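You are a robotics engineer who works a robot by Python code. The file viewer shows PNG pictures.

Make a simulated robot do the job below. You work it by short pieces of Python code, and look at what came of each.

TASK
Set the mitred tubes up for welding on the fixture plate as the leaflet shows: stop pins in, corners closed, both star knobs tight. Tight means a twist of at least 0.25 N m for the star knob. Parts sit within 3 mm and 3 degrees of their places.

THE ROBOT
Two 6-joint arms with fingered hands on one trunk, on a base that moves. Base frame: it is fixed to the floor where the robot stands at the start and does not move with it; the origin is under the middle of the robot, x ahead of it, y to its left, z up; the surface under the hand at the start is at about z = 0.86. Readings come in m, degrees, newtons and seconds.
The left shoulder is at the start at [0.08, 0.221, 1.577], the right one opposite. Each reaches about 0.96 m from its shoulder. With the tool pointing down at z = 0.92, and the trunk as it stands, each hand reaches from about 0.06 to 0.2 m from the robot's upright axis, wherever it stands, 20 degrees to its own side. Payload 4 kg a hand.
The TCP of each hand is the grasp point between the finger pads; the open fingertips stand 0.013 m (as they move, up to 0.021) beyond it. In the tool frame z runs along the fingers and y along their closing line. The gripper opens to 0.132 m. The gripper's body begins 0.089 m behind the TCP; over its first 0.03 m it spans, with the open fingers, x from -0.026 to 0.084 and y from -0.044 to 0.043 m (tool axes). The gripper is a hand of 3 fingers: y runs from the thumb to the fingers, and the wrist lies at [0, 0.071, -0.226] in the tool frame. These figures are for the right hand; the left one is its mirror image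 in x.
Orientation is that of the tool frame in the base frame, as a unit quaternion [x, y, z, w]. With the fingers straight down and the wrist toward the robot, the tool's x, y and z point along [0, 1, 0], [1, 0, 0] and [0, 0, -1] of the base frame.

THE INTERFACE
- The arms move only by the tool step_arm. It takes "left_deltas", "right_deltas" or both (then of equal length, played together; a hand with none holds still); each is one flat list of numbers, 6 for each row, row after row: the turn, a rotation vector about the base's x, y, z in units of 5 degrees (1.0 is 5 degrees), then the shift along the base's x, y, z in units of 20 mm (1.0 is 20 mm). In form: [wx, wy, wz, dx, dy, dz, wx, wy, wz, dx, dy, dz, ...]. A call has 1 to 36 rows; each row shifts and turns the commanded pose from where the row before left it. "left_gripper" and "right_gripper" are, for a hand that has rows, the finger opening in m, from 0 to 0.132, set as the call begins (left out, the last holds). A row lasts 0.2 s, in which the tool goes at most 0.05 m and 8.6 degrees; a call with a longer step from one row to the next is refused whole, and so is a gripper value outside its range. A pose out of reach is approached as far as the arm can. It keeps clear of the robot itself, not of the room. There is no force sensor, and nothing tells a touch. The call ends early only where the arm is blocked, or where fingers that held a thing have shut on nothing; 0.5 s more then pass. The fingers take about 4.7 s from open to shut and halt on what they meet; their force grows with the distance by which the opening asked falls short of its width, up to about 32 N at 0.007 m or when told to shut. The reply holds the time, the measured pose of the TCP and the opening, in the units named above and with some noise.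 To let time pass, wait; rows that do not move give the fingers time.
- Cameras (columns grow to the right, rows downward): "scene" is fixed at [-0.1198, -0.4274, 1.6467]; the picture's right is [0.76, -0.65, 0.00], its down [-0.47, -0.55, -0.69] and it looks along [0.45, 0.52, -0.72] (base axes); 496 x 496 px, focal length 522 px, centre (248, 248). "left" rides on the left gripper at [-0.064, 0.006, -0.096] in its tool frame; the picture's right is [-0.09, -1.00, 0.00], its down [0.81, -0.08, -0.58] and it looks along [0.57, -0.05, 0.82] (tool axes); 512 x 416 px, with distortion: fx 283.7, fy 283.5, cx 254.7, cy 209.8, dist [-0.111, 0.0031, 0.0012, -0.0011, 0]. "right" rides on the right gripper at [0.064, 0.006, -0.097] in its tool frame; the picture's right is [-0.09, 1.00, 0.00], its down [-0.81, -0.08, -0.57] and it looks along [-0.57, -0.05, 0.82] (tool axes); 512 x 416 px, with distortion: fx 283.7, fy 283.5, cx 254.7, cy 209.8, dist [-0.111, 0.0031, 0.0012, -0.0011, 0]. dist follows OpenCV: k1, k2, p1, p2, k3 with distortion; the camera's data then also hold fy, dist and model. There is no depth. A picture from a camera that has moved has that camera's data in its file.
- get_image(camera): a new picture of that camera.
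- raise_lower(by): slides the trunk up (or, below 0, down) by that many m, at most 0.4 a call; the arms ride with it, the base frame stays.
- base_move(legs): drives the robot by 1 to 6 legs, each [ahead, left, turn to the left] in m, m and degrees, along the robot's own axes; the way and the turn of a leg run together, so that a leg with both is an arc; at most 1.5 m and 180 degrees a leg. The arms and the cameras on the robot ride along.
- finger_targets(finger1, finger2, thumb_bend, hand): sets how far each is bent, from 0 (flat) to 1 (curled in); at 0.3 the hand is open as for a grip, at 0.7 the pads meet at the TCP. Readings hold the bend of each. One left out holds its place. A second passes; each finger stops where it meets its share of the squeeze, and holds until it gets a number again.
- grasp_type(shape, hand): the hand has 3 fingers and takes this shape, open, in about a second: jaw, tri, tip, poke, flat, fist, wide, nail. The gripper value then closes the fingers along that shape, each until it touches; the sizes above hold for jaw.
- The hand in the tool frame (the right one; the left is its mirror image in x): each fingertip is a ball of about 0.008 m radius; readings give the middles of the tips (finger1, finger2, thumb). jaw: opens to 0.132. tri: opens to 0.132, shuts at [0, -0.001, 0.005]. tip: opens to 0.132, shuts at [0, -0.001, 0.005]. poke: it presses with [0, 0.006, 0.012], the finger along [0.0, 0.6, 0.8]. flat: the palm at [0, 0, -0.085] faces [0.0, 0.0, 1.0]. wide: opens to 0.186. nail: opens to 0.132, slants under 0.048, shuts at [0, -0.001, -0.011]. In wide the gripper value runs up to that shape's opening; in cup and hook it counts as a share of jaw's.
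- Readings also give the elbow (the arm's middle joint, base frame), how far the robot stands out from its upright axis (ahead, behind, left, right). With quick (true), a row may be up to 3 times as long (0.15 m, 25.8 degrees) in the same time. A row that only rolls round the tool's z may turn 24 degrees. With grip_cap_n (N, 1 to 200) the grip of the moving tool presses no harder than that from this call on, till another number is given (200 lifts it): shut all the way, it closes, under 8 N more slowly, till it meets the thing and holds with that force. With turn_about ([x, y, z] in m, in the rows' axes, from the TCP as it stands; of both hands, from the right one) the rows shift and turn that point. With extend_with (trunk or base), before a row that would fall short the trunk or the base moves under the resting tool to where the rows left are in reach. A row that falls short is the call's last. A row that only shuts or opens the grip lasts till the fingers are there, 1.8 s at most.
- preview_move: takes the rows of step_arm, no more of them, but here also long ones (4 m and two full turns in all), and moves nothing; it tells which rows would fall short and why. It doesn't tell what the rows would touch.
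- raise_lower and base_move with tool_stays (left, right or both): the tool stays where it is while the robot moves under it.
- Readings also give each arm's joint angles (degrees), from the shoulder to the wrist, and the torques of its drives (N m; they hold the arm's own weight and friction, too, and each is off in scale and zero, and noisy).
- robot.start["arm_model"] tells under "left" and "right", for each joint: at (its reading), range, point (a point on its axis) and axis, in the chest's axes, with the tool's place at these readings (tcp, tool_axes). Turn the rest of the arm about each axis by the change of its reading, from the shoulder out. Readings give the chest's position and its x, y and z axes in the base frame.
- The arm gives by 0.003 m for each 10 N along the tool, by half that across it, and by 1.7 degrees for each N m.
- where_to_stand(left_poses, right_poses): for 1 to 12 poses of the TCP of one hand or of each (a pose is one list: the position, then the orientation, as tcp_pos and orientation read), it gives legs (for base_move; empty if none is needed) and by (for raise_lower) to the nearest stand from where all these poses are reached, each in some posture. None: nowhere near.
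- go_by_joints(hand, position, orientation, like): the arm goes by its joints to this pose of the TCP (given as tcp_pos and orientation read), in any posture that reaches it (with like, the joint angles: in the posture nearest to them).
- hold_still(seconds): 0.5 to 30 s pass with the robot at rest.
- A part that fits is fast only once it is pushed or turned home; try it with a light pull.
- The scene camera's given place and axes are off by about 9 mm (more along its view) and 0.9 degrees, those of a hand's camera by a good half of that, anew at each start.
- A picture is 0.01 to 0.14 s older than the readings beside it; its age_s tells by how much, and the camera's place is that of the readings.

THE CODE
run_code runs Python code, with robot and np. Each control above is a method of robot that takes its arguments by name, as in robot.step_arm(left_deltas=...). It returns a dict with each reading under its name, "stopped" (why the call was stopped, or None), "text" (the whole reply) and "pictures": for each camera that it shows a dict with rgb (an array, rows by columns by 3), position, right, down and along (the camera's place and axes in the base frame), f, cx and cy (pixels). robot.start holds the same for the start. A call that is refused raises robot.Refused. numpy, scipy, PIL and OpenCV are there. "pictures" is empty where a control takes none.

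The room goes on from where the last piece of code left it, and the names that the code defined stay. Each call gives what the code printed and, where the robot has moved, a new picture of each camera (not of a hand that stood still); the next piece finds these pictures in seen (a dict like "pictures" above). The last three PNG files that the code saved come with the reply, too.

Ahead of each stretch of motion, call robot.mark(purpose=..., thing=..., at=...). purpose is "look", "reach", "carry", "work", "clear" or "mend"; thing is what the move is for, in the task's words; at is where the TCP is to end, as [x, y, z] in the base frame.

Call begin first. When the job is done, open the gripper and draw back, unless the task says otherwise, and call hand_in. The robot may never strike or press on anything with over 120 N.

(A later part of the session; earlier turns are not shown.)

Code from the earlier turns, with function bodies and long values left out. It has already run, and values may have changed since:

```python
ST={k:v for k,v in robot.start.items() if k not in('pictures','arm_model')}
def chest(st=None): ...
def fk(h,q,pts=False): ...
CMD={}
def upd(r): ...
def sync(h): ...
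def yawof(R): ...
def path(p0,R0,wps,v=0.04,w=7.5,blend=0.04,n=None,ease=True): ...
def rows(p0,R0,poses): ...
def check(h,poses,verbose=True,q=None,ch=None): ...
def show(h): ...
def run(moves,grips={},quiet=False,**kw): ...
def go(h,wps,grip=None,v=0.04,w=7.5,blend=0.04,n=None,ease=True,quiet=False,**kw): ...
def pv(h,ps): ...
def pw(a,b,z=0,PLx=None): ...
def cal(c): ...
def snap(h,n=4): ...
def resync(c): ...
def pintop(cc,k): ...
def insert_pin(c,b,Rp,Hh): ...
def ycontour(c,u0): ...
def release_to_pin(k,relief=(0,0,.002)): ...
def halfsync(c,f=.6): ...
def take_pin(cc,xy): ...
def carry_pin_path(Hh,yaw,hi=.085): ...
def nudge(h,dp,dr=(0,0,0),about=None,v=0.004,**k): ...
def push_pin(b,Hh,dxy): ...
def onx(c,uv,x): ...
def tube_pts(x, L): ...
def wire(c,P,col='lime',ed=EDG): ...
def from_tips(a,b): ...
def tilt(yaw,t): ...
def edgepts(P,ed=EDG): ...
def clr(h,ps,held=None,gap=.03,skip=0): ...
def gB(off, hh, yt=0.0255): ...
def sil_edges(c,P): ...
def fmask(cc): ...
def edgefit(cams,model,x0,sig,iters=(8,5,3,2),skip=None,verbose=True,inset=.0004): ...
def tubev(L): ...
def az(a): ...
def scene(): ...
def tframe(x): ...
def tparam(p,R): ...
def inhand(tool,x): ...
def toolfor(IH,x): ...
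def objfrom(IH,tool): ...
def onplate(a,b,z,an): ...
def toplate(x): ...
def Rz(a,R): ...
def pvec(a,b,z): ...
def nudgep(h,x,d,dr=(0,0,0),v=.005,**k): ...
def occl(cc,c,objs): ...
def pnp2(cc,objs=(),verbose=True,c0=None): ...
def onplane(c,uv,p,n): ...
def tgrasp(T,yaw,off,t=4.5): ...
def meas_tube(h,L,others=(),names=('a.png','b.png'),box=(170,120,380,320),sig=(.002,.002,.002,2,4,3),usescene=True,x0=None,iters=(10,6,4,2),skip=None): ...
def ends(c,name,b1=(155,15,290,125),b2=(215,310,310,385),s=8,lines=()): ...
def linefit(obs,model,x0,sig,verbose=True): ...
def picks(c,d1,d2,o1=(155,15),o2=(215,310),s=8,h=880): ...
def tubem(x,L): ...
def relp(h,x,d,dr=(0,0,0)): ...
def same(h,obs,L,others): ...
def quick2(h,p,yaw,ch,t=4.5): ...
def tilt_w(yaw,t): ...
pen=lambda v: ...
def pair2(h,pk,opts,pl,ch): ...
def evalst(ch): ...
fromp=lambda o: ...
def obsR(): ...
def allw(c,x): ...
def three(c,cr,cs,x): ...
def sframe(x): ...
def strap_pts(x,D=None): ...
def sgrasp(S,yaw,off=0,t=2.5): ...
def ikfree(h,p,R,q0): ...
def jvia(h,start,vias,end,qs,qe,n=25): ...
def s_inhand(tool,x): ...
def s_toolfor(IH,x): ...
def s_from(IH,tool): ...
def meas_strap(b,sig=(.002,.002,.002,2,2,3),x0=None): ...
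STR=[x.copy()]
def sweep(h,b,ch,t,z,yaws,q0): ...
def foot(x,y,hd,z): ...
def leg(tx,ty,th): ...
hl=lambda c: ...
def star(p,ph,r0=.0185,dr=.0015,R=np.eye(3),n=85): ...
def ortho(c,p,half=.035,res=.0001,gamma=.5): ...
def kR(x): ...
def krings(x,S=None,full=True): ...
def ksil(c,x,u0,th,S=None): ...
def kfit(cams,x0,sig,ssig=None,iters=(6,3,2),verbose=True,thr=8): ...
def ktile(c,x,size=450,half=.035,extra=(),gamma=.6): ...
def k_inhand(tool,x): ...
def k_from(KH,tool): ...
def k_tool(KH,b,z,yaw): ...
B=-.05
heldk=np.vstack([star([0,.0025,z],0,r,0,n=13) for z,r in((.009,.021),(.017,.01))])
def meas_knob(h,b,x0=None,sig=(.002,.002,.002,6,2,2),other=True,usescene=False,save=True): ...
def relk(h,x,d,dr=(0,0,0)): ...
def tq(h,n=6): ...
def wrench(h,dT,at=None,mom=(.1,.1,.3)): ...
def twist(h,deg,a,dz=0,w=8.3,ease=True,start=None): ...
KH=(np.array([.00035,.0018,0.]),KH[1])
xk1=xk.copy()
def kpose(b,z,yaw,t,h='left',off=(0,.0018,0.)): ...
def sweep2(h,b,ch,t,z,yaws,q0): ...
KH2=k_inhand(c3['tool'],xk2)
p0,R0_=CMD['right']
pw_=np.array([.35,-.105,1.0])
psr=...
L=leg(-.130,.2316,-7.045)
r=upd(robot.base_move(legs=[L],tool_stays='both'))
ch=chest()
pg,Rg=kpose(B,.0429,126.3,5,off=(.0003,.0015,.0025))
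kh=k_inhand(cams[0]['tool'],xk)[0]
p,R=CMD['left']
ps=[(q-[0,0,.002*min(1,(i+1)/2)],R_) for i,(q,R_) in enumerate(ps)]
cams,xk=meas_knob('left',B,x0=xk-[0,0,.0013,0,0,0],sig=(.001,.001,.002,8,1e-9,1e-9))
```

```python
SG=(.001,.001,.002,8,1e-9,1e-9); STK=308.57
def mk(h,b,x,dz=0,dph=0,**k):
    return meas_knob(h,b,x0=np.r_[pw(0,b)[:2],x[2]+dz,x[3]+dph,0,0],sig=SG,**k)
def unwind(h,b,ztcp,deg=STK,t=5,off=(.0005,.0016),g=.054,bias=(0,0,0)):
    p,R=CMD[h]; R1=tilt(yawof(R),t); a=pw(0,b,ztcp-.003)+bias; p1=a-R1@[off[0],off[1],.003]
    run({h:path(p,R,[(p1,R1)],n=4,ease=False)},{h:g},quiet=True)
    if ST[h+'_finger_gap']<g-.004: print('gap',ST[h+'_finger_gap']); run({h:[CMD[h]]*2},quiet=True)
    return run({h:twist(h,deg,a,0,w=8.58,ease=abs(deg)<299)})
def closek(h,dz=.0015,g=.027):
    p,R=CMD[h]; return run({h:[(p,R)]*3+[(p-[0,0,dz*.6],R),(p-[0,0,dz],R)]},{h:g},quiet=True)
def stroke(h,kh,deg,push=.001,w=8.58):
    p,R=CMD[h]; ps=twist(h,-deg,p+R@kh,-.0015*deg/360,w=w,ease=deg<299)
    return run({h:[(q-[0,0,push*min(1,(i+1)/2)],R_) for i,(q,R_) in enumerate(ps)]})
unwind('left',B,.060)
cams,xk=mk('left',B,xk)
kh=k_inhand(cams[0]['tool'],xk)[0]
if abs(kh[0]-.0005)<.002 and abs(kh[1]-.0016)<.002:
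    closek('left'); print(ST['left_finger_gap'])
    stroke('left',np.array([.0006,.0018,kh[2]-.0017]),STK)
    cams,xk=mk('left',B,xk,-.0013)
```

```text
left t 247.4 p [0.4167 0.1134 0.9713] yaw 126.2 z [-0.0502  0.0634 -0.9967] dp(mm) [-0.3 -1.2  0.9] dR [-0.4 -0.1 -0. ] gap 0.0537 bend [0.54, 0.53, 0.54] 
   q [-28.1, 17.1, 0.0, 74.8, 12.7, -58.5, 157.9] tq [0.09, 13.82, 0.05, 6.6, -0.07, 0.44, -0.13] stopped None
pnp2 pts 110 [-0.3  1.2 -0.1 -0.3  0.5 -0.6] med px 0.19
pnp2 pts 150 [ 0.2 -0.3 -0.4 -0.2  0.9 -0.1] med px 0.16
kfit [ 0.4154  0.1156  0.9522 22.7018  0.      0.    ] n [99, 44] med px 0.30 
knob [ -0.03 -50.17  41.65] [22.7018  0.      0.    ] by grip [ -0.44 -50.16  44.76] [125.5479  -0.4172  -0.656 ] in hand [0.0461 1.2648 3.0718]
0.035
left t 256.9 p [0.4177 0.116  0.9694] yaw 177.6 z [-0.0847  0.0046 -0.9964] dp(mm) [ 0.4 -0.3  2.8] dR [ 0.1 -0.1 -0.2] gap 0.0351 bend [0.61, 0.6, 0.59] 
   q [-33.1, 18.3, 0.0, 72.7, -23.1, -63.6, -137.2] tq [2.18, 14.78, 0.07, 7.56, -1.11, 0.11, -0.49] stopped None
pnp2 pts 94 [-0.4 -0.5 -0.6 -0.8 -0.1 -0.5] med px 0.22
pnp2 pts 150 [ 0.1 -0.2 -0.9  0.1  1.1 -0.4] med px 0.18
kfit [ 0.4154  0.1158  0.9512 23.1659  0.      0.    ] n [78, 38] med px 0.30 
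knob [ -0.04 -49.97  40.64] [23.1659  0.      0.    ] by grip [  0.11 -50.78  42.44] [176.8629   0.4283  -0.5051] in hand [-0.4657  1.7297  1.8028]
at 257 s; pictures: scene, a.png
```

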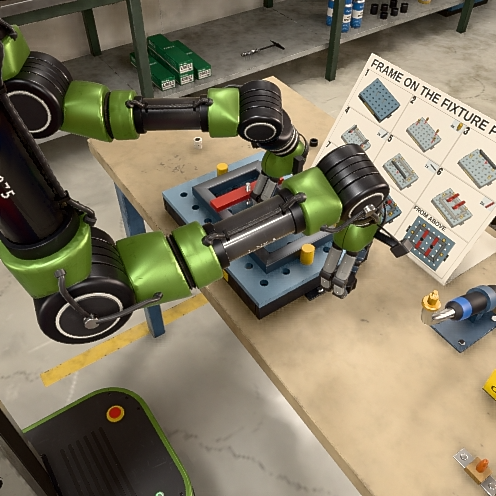

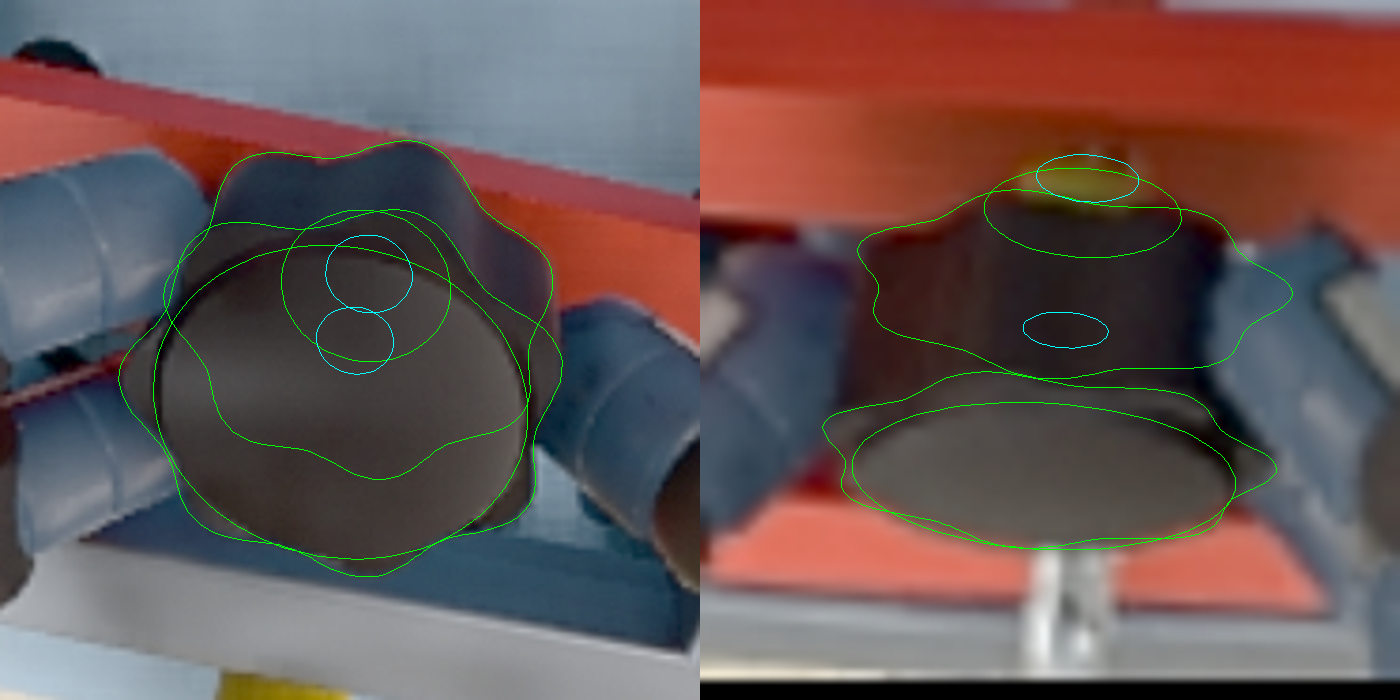

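```python
def cycle(h,b,x,ztcp,deg=STK,back=STK,t=5,off=(.0003,.0016),bias=(0,0,0),other=True):
    unwind(h,b,ztcp,back,t,off,bias=bias)
    cams,x=mk(h,b,x,other=other); kh=k_inhand(cams[0]['tool'],x)[0]
    if not(abs(kh[0]-off[0])<.002 and abs(kh[1]-off[1])<.002): print('OFF CENTRE'); return cams,x,kh
    closek(h); cams,x=mk(h,b,x,other=other); kh=k_inhand(cams[0]['tool'],x)[0]; show(h)
    stroke(h,kh,deg)
    cams,x=mk(h,b,x,-.0015*deg/360,-deg,other=other); return cams,x,kh
cams,xk,kh=cycle('left',B,xk,.0595)
```

```text
left t 266.5 p [0.4164 0.1132 0.9731] yaw 126.1 z [-0.0508  0.0654 -0.9966] dp(mm) [-0.4 -1.3  3.2] dR [-0.3 -0.  -0.1] gap 0.054 bend [0.54, 0.54, 0.54] 
   q [-28.1, 17.2, 0.0, 74.9, 12.7, -58.7, 158.0] tq [0.23, 14.18, 0.12, 6.41, -0.09, 0.49, -0.13] stopped None
pnp2 pts 113 [ 0.3  0.8 -0.4 -0.1  0.2  0.2] med px 0.17
pnp2 pts 154 [ 0.1 -0.1 -0.8 -0.7  0.8 -0.2] med px 0.17
kfit [ 0.4154  0.1156  0.951  23.426   0.      0.    ] n [93, 45] med px 0.34 
knob [ -0.02 -50.25  40.47] [23.426  0.     0.   ] by grip [ -0.   -50.6   46.43] [125.5269  -0.3117  -0.6568] in hand [0.1039 1.5806 5.9619]
pnp2 pts 110 [ 0.4  1.2  0.8  0.1 -0.2 -0.3] med px 0.22
pnp2 pts 152 [ 0.2 -0.2 -0.6 -0.9  1.5 -0.4] med px 0.16
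kfit [ 0.4154  0.1158  0.9512 23.223   0.      0.    ] n [55, 39] med px 0.34 
knob [ -0.05 -49.96  40.67] [23.223  0.     0.   ] by grip [ -0.1  -50.61  45.01] [125.4629  -0.1649  -0.6259] in hand [-0.1394  1.8676  4.3581]
left t 268.1 p [0.4163 0.1128 0.9705] yaw 126.1 z [-0.0514  0.0673 -0.9964] dp(mm) [-0.5 -1.7  2.1] dR [-0.2 -0.  -0.2] gap 0.0348 bend [0.6, 0.6, 0.6] 
   q [-28.1, 17.2, 0.0, 74.7, 12.6, -58.7, 157.9] tq [0.64, 16.13, 0.01, 7.23, 0.05, 0.75, -0.22] stopped None
left t 275.8 p [0.4174 0.1149 0.9716] yaw 178.1 z [-0.0847  0.0099 -0.9964] dp(mm) [-0.4 -1.2  5.5] dR [ 0.4 -0.1  0.3] gap 0.0347 bend [0.61, 0.61, 0.6] 
   q [-33.2, 18.6, 0.0, 72.5, -23.6, -64.1, -136.6] tq [1.31, 14.65, -0.34, 6.76, -0.6, 0.34, -0.32] stopped None
pnp2 pts 89 [-0.2  0.7 -1.3  0.5 -0.3  0. ] med px 0.19
pnp2 pts 151 [ 0.1 -0.2 -0.7 -0.6  1.2 -0.6] med px 0.16
kfit [   0.4153    0.1158    0.9499 -284.8619    0.        0.    ] n [77, 39] med px 0.26 
knob [ -0.18 -50.05  39.36] [-284.8619    0.        0.    ] by grip [  0.11 -50.52  43.82] [177.3492   0.8792  -0.5676] in hand [-0.1162  1.6682  4.4686]
at 276 s; pictures: scene, a.png
```

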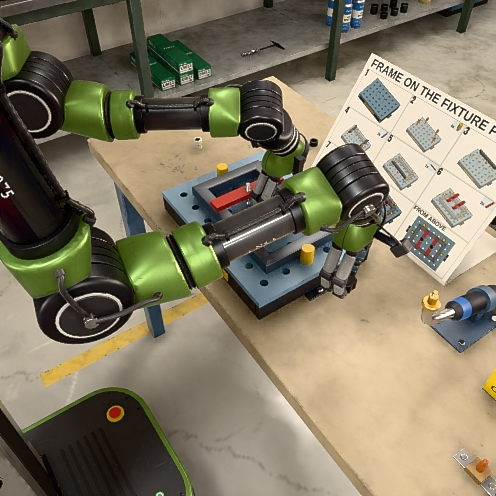

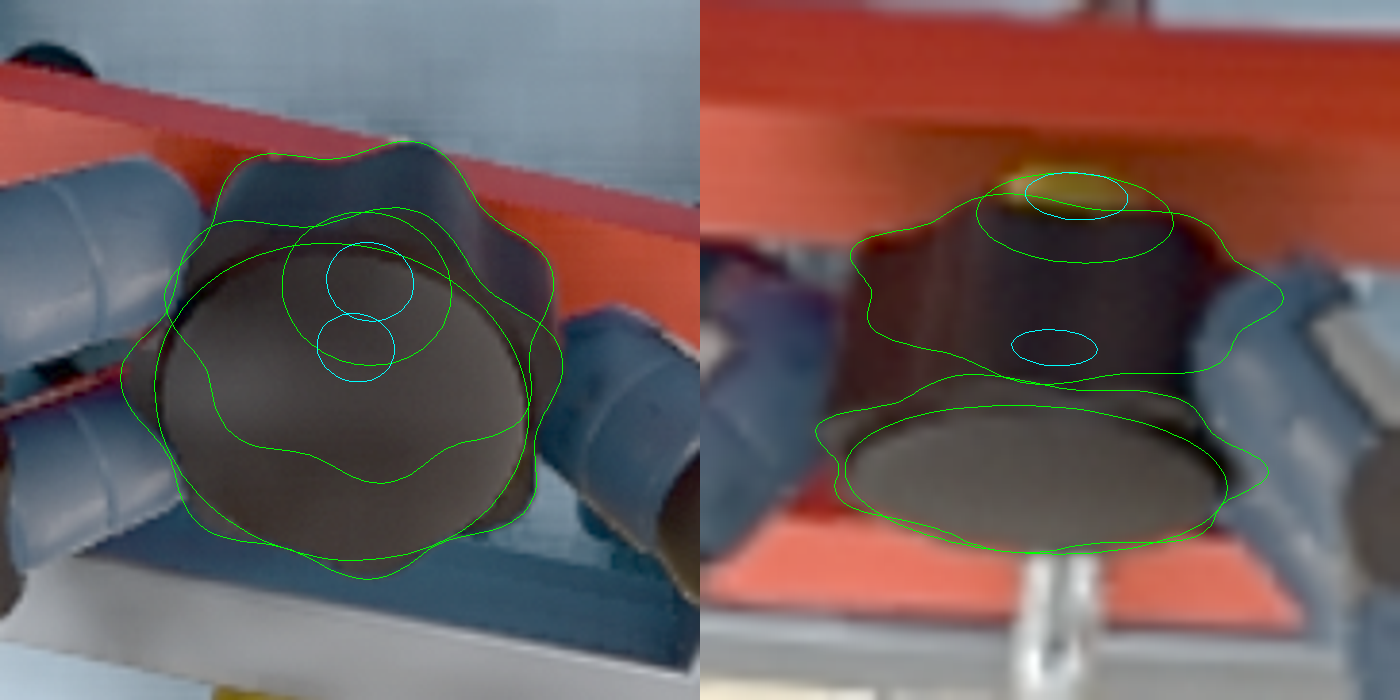

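```python
CMD['left']=(np.r_[CMD['left'][0][:2],cams[0]['tool'][0][2]],CMD['left'][1]); xk[3]=23.3
cams,xk,kh=cycle('left',B,xk,.0585,deg=205.7,bias=(0,.0003,0))
def lag(h,cams,x): return (x[3]-yawof(CMD[h][1])+360/14)%(360/7)-360/14,(yawof(cams[0]['tool'][1])-yawof(CMD[h][1])+180)%360-180
print('lag',lag('left',cams,xk))
```

```text
left t 285.5 p [0.4173 0.1147 0.9703] yaw 126.5 z [-0.0472  0.0665 -0.9967] dp(mm) [ 0.5 -0.1  1.4] dR [-0.2 -0.3  0.2] gap 0.0544 bend [0.54, 0.54, 0.54] 
   q [-28.2, 17.2, 0.0, 74.3, 12.3, -58.1, 158.2] tq [0.02, 14.37, 0.0, 6.35, 0.0, 0.39, -0.16] stopped None
pnp2 pts 118 [-0.  -0.3 -0.8  0.7  1.  -1. ] med px 0.18
pnp2 pts 150 [ 0.2 -0.1 -0.8 -0.6  1.1 -0.3] med px 0.17
kfit [ 0.4154  0.1156  0.9499 24.0992  0.      0.    ] n [100, 45] med px 0.31 
knob [ -0.02 -50.21  39.28] [24.0992  0.      0.    ] by grip [  0.33 -50.19  43.22] [125.805   -0.1804  -0.7878] in hand [0.621  1.6939 3.9456]
pnp2 pts 100 [ 0.6  0.3  0.3 -0.3  0.3 -0.2] med px 0.16
pnp2 pts 152 [ 0.   0.1 -0.3  0.3  1.3 -0.1] med px 0.19
kfit [ 0.4154  0.1158  0.9501 23.7354  0.      0.    ] n [50, 37] med px 0.27 
knob [ -0.02 -50.01  39.56] [23.7354  0.      0.    ] by grip [  0.61 -50.17  42.06] [125.6744  -0.0288  -0.7635] in hand [0.7055 2.1358 2.5349]
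left t 287.1 p [0.4167 0.1142 0.968 ] yaw 126.4 z [-0.0484  0.0703 -0.9963] dp(mm) [-0.1 -0.6  0.6] dR [ 0.  -0.2  0.1] gap 0.0364 bend [0.61, 0.6, 0.59] 
   q [-28.2, 17.3, 0.0, 74.1, 12.3, -58.1, 158.1] tq [-0.68, 13.4, 0.16, 5.54, 0.56, 0.09, 0.07] stopped None
left t 292.4 p [0.4136 0.1181 0.9685] yaw -79.1 z [ 0.0139 -0.0829 -0.9965] dp(mm) [-0.1 -0.3  2.9] dR [0.2 0.1 0.3] gap 0.0359 bend [0.61, 0.6, 0.59] 
   q [-33.2, 34.2, 0.0, 47.3, -22.4, -108.8, -41.0] tq [-0.1, 14.75, 0.02, 4.0, -0.19, -0.38, -0.31] stopped None
pnp2 pts 122 [ 0.6 -0.4 -1.   1.   0.4  0.6] med px 0.18
pnp2 pts 150 [ 0.  -0.  -0.1  0.1  1.4 -0. ] med px 0.17
kfit [   0.4156    0.1159    0.9486 -181.8026    0.        0.    ] n [67, 36] med px 0.29 
knob [  0.16 -49.91  38.02] [-181.8026    0.        0.    ] by grip [ -0.67 -49.79  41.06] [-79.6861   0.531    0.7572] in hand [1.1089 1.9211 3.063 ]
lag (np.float64(0.4545537471636081), np.float64(0.3678430992626147))
at 292 s; pictures: scene, left, a.png
```

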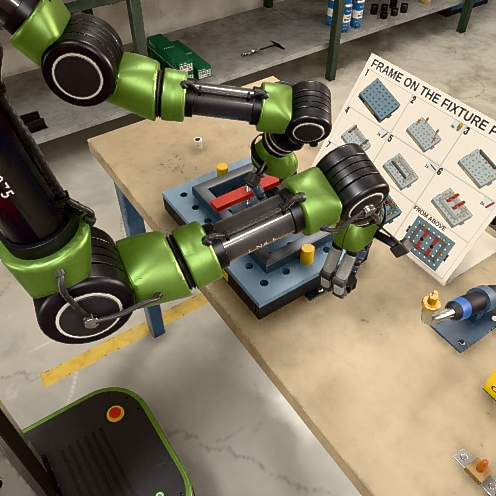

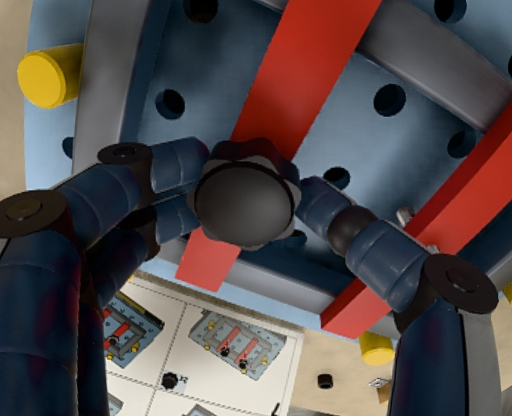

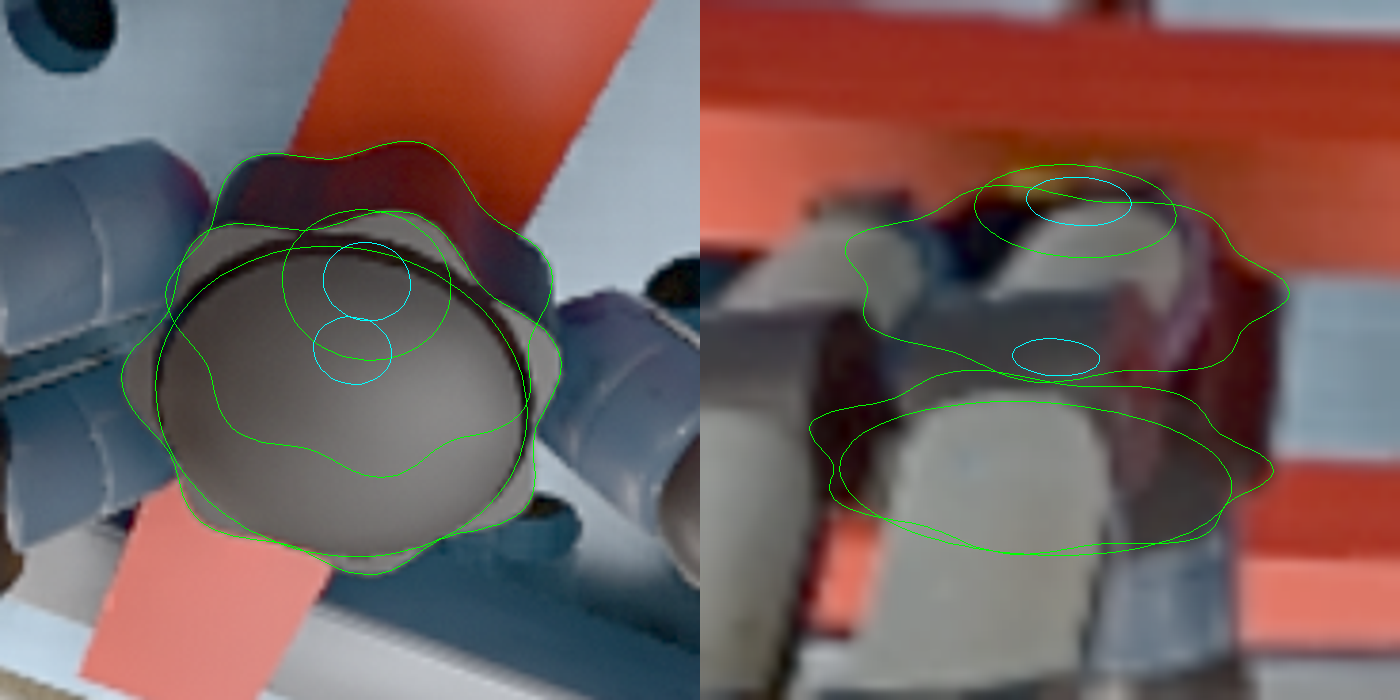

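```python
def wristA(h,q):
    P,Rt,J=fk(h,np.array(q,float),True); A=np.array([J[i][1] for i in (4,5,6)]); return P,Rt,A,J[5][0]
def gravfit(h,extra=()):
    D=[(v['st'][h+'_joint angles'],v['st'][h+'_joint torques']) for k,v in list(globals().items()) if isinstance(v,dict) and 'st' in v and v.get('h')==h and h+'_joint torques' in v['st'] and v['st'][h+'_finger_gap']>.0385]+list(extra)
    X=[];Y=[]
    for q,t in D:
        P,Rt,A,W=wristA(h,q); X.append(np.c_[np.array([A@np.cross(Rt[:,k],[0,0,9.81]) for k in range(3)]).T,np.eye(3)]); Y.append(np.array(t)[4:])
    X=np.vstack(X);Y=np.concatenate(Y); w=np.linalg.lstsq(np.vstack([X,np.c_[np.zeros((3,3)),np.eye(3)*.5]]),np.r_[Y,0,0,0],rcond=None)[0]
    print(h,len(D),w,'rms',(X@w-Y).reshape(-1,3).std(0)); return w
GW={'left':gravfit('left',[([-28.2,17.2,0,74.3,12.3,-58.1,158.2],[0.02,14.37,0,6.35,0,0.39,-0.16]),([-28.2,17.4,0,74.5,12.2,-58.9,158.2],[0.58,15.19,0.16,6.09,0.1,0.49,-0.19])]),'right':gravfit('right')}
def twq(h,q=None,t=None):
    q=ST[h+'_joint angles'] if q is None else q; t=ST[h+'_joint torques'] if t is None else t
    P,Rt,A,W=wristA(h,q); w=GW[h]; d=np.array(t)[4:]-A@np.cross(Rt@w[:3],[0,0,9.81])-w[3:]
    M=np.linalg.solve(A,d); u=Rt@np.array([0,-.069,.229]); u/=np.linalg.norm(u); return round(float(M@u/-u[2]),3)   # clockwise twist the hand applies
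for q,t in [([-24.8,6.0,0.0,89.1,32.0,-111.4,67.7],[-0.26,9.51,0.05,3.76,0.08,0.31,-0.45]),([-33.2,18.5,0.0,72.4,-23.5,-64.0,-136.7],[-0.23,14.28,0.28,6.76,0.27,0.27,-0.1]),([-33.1,18.3,0.0,72.7,-23.1,-63.6,-137.2],[2.18,14.78,0.07,7.56,-1.11,0.11,-0.49]),([-33.2,18.6,0.0,72.5,-23.6,-64.1,-136.6],[1.31,14.65,-0.34,6.76,-0.6,0.34,-0.32]),([-28.2,17.3,0.0,74.1,12.3,-58.1,158.1],[-0.68,13.4,0.16,5.54,0.56,0.09,0.07])]: print(twq('left',q,t))
print('now',twq('left'))
```

```text
left 16 [-0.0022 -0.0545  0.1531 -0.1011  0.0373 -0.1348] rms [0.0577 0.0719 0.033 ]
right 9 [-0.0023 -0.0593  0.0669 -0.1102 -0.1558  0.0379] rms [0.0358 0.0322 0.037 ]
0.178
0.144
0.068
0.118
0.039
now 0.096
at 292 s; pictures: none, as the robot has not moved
```

```python
TOT=102.86+3*STK+205.7
def more(h,b,x,kh,deg,other=True,w=8.58):
    global TOT
    p,R=CMD[h]; run({h:twist(h,-deg,p+R@kh,-.0015*deg/360,w=w,ease=False)},quiet=True); TOT+=deg
    cams,x=mk(h,b,x,-.0015*deg/360,-deg*.9,other=other); l=lag(h,cams,x); tw=twq(h)
    print('>> total %.0f yaw %.1f twist %.2f lag knob %.1f hand %.1f gap %.4f'%(TOT,yawof(CMD[h][1]),tw,*l,ST[h+'_finger_gap']),ST[h+'_joint angles'][6],ST[h+'_joint torques']); return cams,x,tw,l
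kh=np.array([.0009,.002,.0028])
for d in (51.4,51.4):
    cams,xk,tw,l=more('left',B,xk,kh,d)
    if tw>.28 or l[0]>2.5: break
```

```text
pnp2 pts 108 [-0.1  0.2  0.3 -0.4  0.4 -0.4] med px 0.15
pnp2 pts 156 [ 0.   0.2 -0.1 -0.2  1.6 -0.3] med px 0.17
kfit [   0.4154    0.1157    0.9489 -233.3494    0.        0.    ] n [61, 37] med px 0.27 
knob [ -0.03 -50.13  38.29] [-233.3494    0.        0.    ] by grip [ -0.31 -49.66  40.99] [-131.2872    0.9607    0.3803] in hand [0.8528 1.8086 2.707 ]
>> total 1286 yaw -130.8 twist 0.06 lag knob 0.3 hand 0.2 gap 0.0359 -87.2 [-0.04, 13.95, -0.18, 4.69, -0.28, 0.12, -0.16]
pnp2 pts 96 [-0.2  0.2 -0.8  0.5  0.3 -0.4] med px 0.20
pnp2 pts 149 [-0.1  0.2 -0.3  0.3  1.  -0.1] med px 0.17
kfit [   0.4151    0.1158    0.9486 -284.6842    0.        0.    ] n [76, 37] med px 0.27 
knob [ -0.32 -49.99  38.05] [-284.6842    0.        0.    ] by grip [ -0.2  -49.55  40.91] [177.1719   0.794   -0.5753] in hand [0.8011 1.7128 2.8587]
>> total 1337 yaw 177.8 twist 0.02 lag knob 0.4 hand 0.0 gap 0.0358 -136.7 [0.61, 13.26, -0.07, 4.94, -0.25, 0.16, -0.17]
at 296 s; pictures: scene, left, a.png
```

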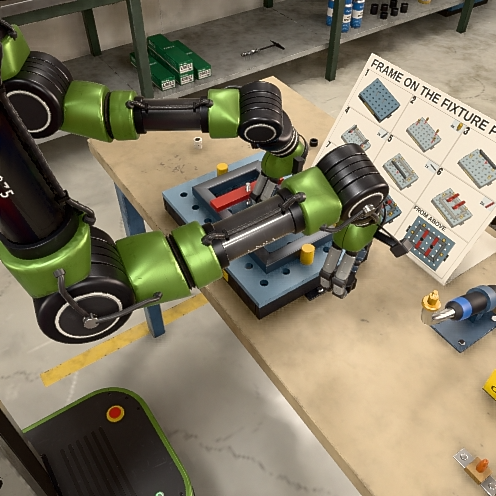

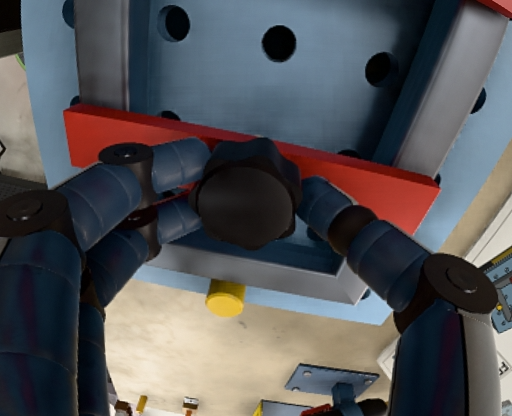

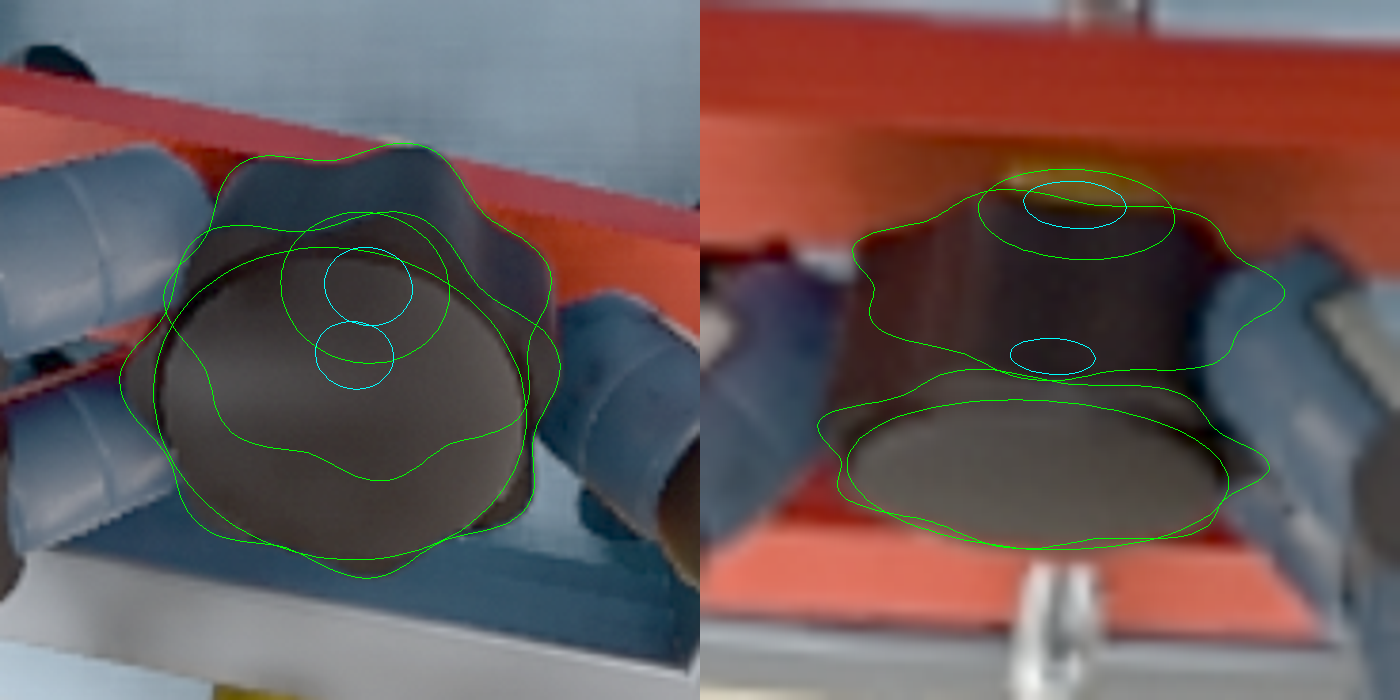

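```python
CMD['left']=(np.r_[CMD['left'][0][:2],cams[0]['tool'][0][2]],CMD['left'][1]); xk[3]=23.9
cams,xk,kh=cycle('left',B,xk,.058,deg=68,bias=(0,.0003,0)); TOT+=68
tw=twq('left'); l=lag('left',cams,xk); print('twist',tw,l)
while tw<.25 and l[0]<2.5 and ST['left_joint angles'][6]>-120:
    cams,xk,tw,l=more('left',B,xk,kh,34.3)
```

```text
left t 305.5 p [0.417  0.1148 0.9676] yaw 126.3 z [-0.0515  0.0673 -0.9964] dp(mm) [ 0.2  0.  -0.8] dR [-0.2 -0.  -0.1] gap 0.0539 bend [0.54, 0.53, 0.54] 
   q [-28.2, 17.3, 0.0, 73.9, 12.5, -58.0, 158.0] tq [-0.11, 13.76, 0.2, 6.89, -0.12, 0.44, -0.13] stopped None
pnp2 pts 96 [-0.4  0.1 -0.5  0.   0.8  0.3] med px 0.18
pnp2 pts 146 [-0.1  0.  -0.3  0.4  1.4 -0.4] med px 0.17
kfit [ 0.4154  0.1157  0.9484 23.6509  0.      0.    ] n [101, 44] med px 0.35 
knob [ -0.08 -50.16  37.79] [23.6509  0.      0.    ] by grip [ -0.43 -50.06  40.83] [125.679   -0.1415  -0.5842] in hand [0.1579 1.2312 3.0011]
pnp2 pts 91 [-0.9  1.5 -1.1  0.1  1.   1.1] med px 0.18
pnp2 pts 146 [-0.4 -0.  -1.1 -0.2  1.1  0.4] med px 0.16
kfit [ 0.4155  0.1157  0.9489 23.7845  0.      0.    ] n [55, 40] med px 0.36 
knob [  0.08 -50.04  38.33] [23.7845  0.      0.    ] by grip [ -0.29 -50.69  39.74] [125.4638  -0.0451  -0.5085] in hand [-0.366   1.8867  1.4225]
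left t 307.3 p [0.4175 0.1125 0.9672] yaw 126.0 z [-0.0519  0.0693 -0.9962] dp(mm) [ 0.7 -2.3  0.3] dR [-0.1  0.  -0.3] gap 0.0349 bend [0.6, 0.6, 0.59] 
   q [-28.2, 17.4, 0.0, 73.5, 12.5, -57.8, 157.8] tq [0.85, 15.14, 0.12, 6.36, 0.0, 0.69, -0.25] stopped None
left t 309.5 p [0.4131 0.1147 0.9672] yaw 58.2 z [ 0.0494  0.0711 -0.9962] dp(mm) [-1.4 -0.4  1.6] dR [-0.2 -0.2 -0.2] gap 0.035 bend [0.61, 0.6, 0.59] 
   q [-24.6, 25.5, 0.0, 61.3, 35.2, -87.2, 87.8] tq [1.0, 17.06, 0.15, 5.77, -0.05, 0.53, -0.5] stopped None
pnp2 pts 128 [ 1.  -0.1 -1.6 -0.6  0.1  0.7] med px 0.18
pnp2 pts 156 [-0.3  0.  -1.2 -0.1  1.2  0.5] med px 0.17
kfit [  0.4153   0.116    0.9479 -43.5787   0.       0.    ] n [84, 29] med px 0.23 
knob [ -0.21 -49.82  37.36] [-43.5787   0.       0.    ] by grip [ -0.7  -49.77  39.25] [57.5693 -0.7574 -0.3535] in hand [-0.1028  1.7978  1.8996]
twist 0.14 (np.float64(0.908473407666385), np.float64(-0.1404966196229509))
pnp2 pts 136 [-0.4  1.  -1.7  0.6  0.9 -0.1] med px 0.16
pnp2 pts 152 [-0.6 -0.1 -1.2  0.2  0.8  0.3] med px 0.18
kfit [  0.4153   0.116    0.9476 -77.3174   0.       0.    ] n [84, 33] med px 0.31 
knob [ -0.21 -49.78  37.02] [-77.3174   0.       0.    ] by grip [ -0.39 -49.42  39.06] [23.7231 -1.0156  0.266 ] in hand [-0.0426  1.6053  2.0377]
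>> total 1439 yaw 24.1 twist 0.09 lag knob 1.5 hand 0.3 gap 0.0350 57.9 [0.76, 18.13, 0.26, 5.15, 0.02, 0.4, -0.38]
pnp2 pts 133 [ 0.1  0.6 -1.1 -0.7 -0.4  0. ] med px 0.19
pnp2 pts 154 [-0.4  0.  -1.2 -0.   1.1  0.3] med px 0.17
kfit [   0.4155    0.1161    0.9474 -111.7318    0.        0.    ] n [89, 31] med px 0.24 
knob [ -0.02 -49.74  36.86] [-111.7318    0.        0.    ] by grip [  0.03 -49.19  38.93] [-10.9254  -0.5863   0.6286] in hand [-0.1942  1.6008  2.0677]
>> total 1474 yaw -10.2 twist 0.14 lag knob 1.4 hand -0.0 gap 0.0350 25.7 [1.57, 17.45, 0.08, 5.13, -0.54, -0.33, -0.05]
pnp2 pts 195 [-0.7  1.  -1.   0.8  0.2  1.6] med px 0.19
pnp2 pts 149 [-0.5 -0.2 -0.9 -0.2  1.3 -0.1] med px 0.16
kfit [   0.4156    0.1159    0.9474 -144.5493    0.        0.    ] n [65, 25] med px 0.34 
knob [  0.16 -49.88  36.83] [-144.5493    0.        0.    ] by grip [  0.48 -49.29  38.73] [-44.8607  -0.0643   0.7163] in hand [-0.3064  1.7404  1.9062]
>> total 1508 yaw -44.5 twist 0.30 lag knob 2.8 hand 0.3 gap 0.0350 -7.4 [1.88, 17.49, 0.14, 4.13, -0.82, -0.37, -0.15]
at 314 s; pictures: scene, left, a.png
```

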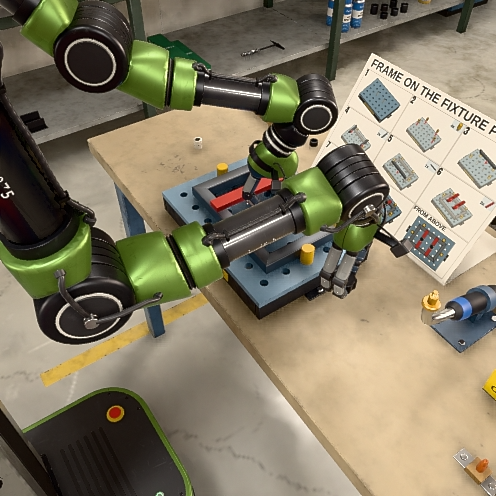

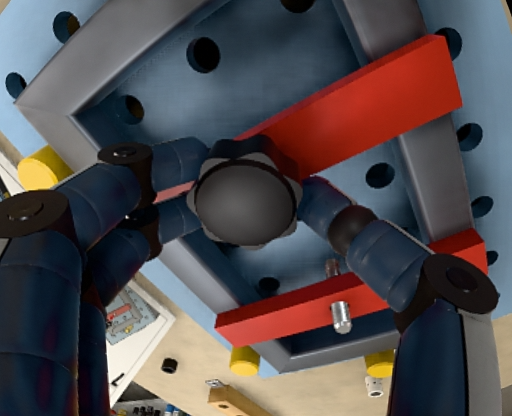

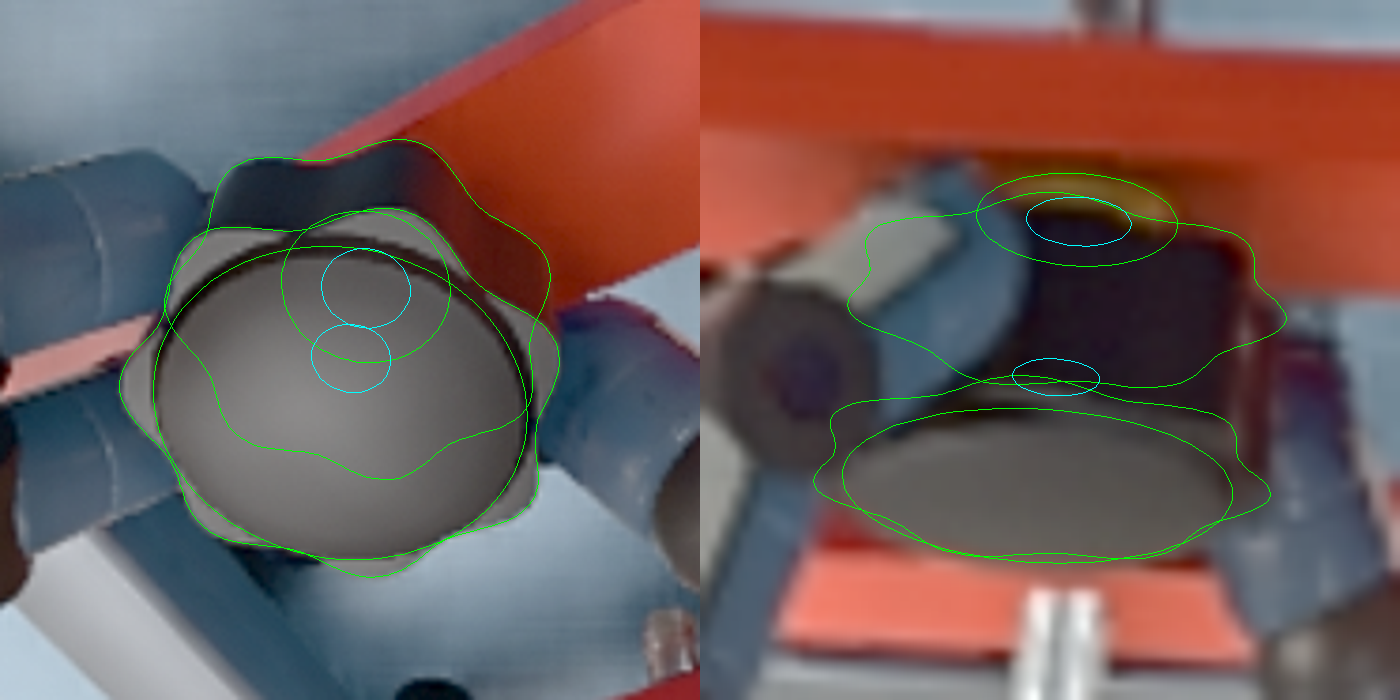

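```python
for i in range(4):
    cams,xk,tw,l=more('left',B,xk,kh,14,w=5)
    if tw>.58 or l[0]>8: break
xs=edgefit(cams,strap_pts,STR[0],(.001,.001,.0003,2,.1,.1),iters=(4,2),skip=lambda c,X:np.linalg.norm(X[:2]-pw(0,B)[:2])<.03); print(toplate(xs))
```

```text
pnp2 pts 166 [-0.8  0.8 -1.2  0.7 -2.2  1.7] med px 0.18
pnp2 pts 147 [ 0.2 -0.4  0.1  0.4  1.1 -0.3] med px 0.17
kfit [   0.4156    0.116     0.9475 -156.16      0.        0.    ] n [65, 31] med px 0.34 
knob [  0.16 -49.83  36.96] [-156.16    0.      0.  ] by grip [  0.52 -49.48  38.6 ] [-58.5775   0.2224   0.7653] in hand [-0.1552  1.705   1.6358]
>> total 1522 yaw -58.5 twist 0.49 lag knob 5.2 hand 0.6 gap 0.0348 -20.7 [1.87, 16.92, 0.09, 3.87, -0.87, -0.38, -0.36]
pnp2 pts 125 [ 0.4 -0.4 -0.7  0.1 -0.9 -0.3] med px 0.20
pnp2 pts 147 [ 0.2 -0.4  0.2 -0.1  0.9 -0. ] med px 0.16
kfit [   0.4155    0.1159    0.9473 -165.0281    0.        0.    ] n [67, 30] med px 0.23 
knob [  0.08 -49.87  36.72] [-165.0281    0.        0.    ] by grip [  1.79 -49.2   38.89] [-72.3648   0.5115   0.4824] in hand [-1.4983  1.5002  2.1418]
>> total 1536 yaw -72.5 twist 0.60 lag knob 10.4 hand 0.8 gap 0.0348 -33.8 [1.28, 18.28, -0.12, 4.87, -1.04, -0.21, -0.44]
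fit [ 0.4147  0.1153  0.9357 82.9124 -0.0952  0.4007] n [47, 62] med px 0.20
[ -0.68 -50.63  25.11  89.96  -0.1    0.4 ]
at 316 s; pictures: scene, left, a.png
```

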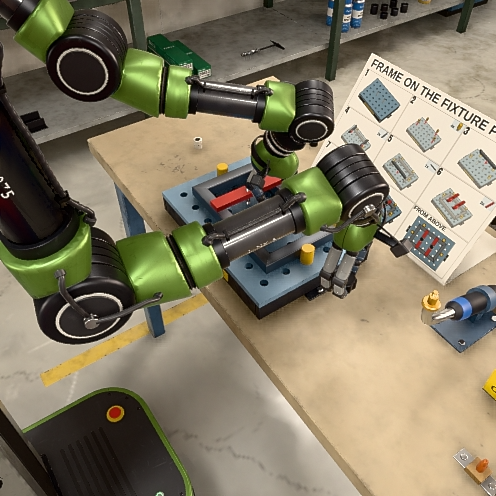

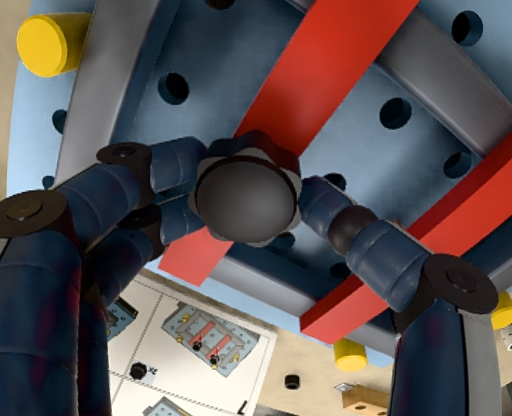

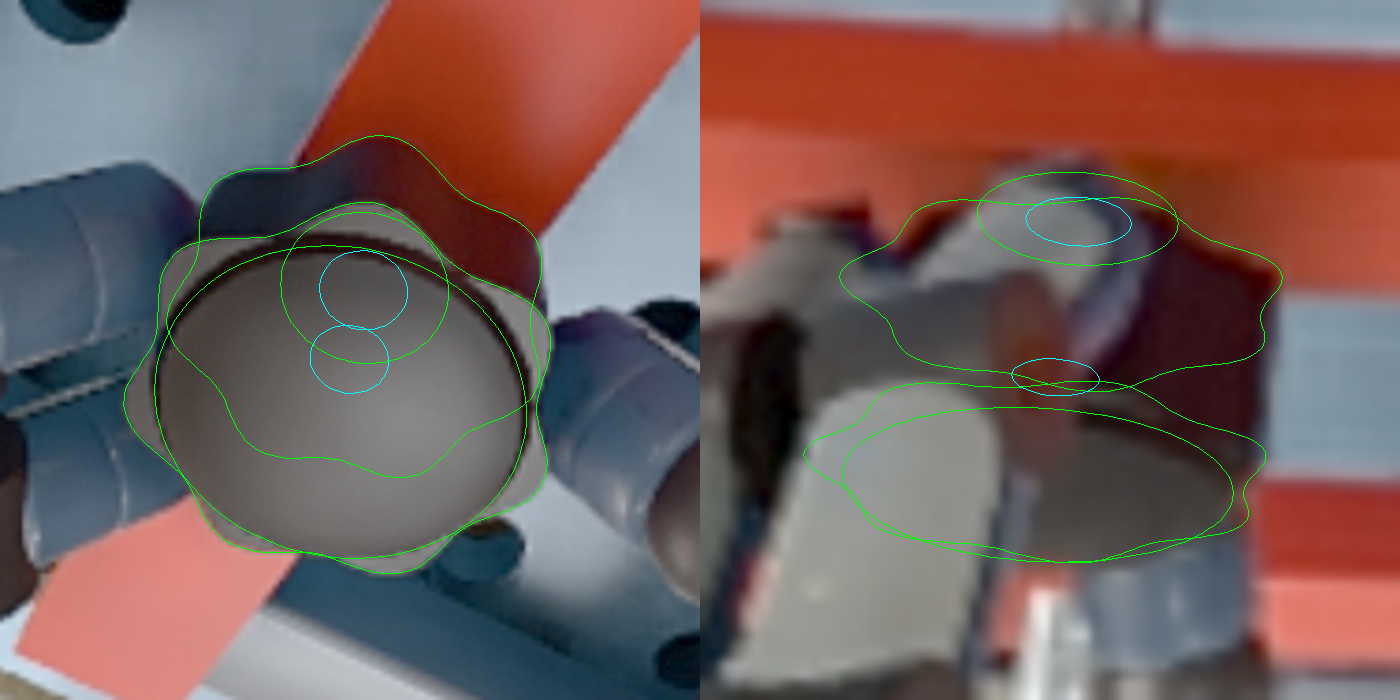

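```python
pobs=np.array([.36,.45,1.01])
robot.mark(purpose='clear',thing='first star knob',at=list(pobs))
p,R=CMD['left']
run({'left':[(p+[0,0,.001],R)]*3},{'left':.054})
cams,xk=mk('left',B,xk); KN=[xk.copy()]; resync(cams[0])
p,R=CMD['left']; y0=yawof(R)
psl=path(p,R,[(p+[0,0,.042],tilt(y0-32,5)),(np.array([.40,.27,1.02]),tilt(-140,5)),(pobs,tilt(-160,4))],v=.035,w=7,blend=.012)
pv('left',psl); clr('left',psl,gap=.054)
for q,R_ in psl: print(np.round(q,3),round(yawof(R_)))
# knob 2 in hand
cq=cal(snap('right')); x2=kfit([cq],k_from(KH2,cq['tool']),[.002,.002,.002,6,2,2]); print(k_from(KH2,cq['tool']),k_inhand(cq['tool'],x2)[0]*1e3)
```

```text
left t 317.2 p [0.4158 0.117  0.9666] yaw -72.5 z [ 0.022  -0.0775 -0.9968] dp(mm) [ 0.1 -1.6  0.5] dR [0.3 0.2 0. ] gap 0.0534 bend [0.54, 0.54, 0.54] 
   q [-32.6, 35.4, 0.0, 44.8, -19.5, -109.7, -34.8] tq [0.64, 18.66, 0.02, 5.04, -0.34, -0.29, -0.11] stopped None
pnp2 pts 130 [ 0.3  1.5 -1.1  0.5 -1.6 -0.5] med px 0.19
pnp2 pts 141 [ 0.1 -0.4  0.1  0.2  1.1 -0.5] med px 0.16
kfit [   0.4157    0.116     0.9473 -164.3921    0.        0.    ] n [109, 28] med px 0.24 
knob [  0.24 -49.82  36.72] [-164.3921    0.        0.    ] by grip [  1.59 -48.39  39.19] [-73.2161   0.5423   0.715 ] in hand [-1.4665  2.3371  2.5148]
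left n 17 maxerr 0.0 min [ -34.   -8.    0.   45.  -35. -109. -158.] max [  6.  35.   0. 111. -13. -69. -38.] end [   6.   -8.    0.  111.  -13.  -69. -158.]
max step (np.float64(6.776613032994145), np.float64(0.033883065164970735))
every row is in reach
left fingertips at the last pose, as now bent (base frame): [[0.322, 0.448, 1.009], [0.331, 0.426, 1.009], [0.392, 0.461, 1.005]]
{'leaf': 'hand 204@0', 'stud': 'hand 5@0', 'pin': 'hand 41@0', 'plate': 'hand 35@0', 'torch': 'hand 256@0'}
[0.416 0.119 0.97 ] -76
[0.416 0.119 0.978] -82
[0.416 0.119 0.987] -89
[0.416 0.119 0.996] -96
[0.416 0.121 1.003] -102
[0.414 0.138 1.009] -109
[0.411 0.167 1.012] -116
[0.408 0.196 1.014] -123
[0.405 0.225 1.016] -129
[0.402 0.254 1.019] -136
[0.397 0.285 1.019] -142
[0.389 0.318 1.017] -145
[0.382 0.351 1.016] -149
[0.375 0.384 1.014] -153
[0.367 0.417 1.012] -156
[0.362 0.44  1.011] -159
[0.36 0.45 1.01] -160
kfit [   0.3521   -0.1055    0.9828 -165.4217    0.8605    0.5551] n [88] med px 0.22 
[   0.3508   -0.1059    0.9831 -165.7926    2.0459   -1.2678] [0.5597 1.7417 0.6301]
at 317 s; pictures: scene, left, a.png
```

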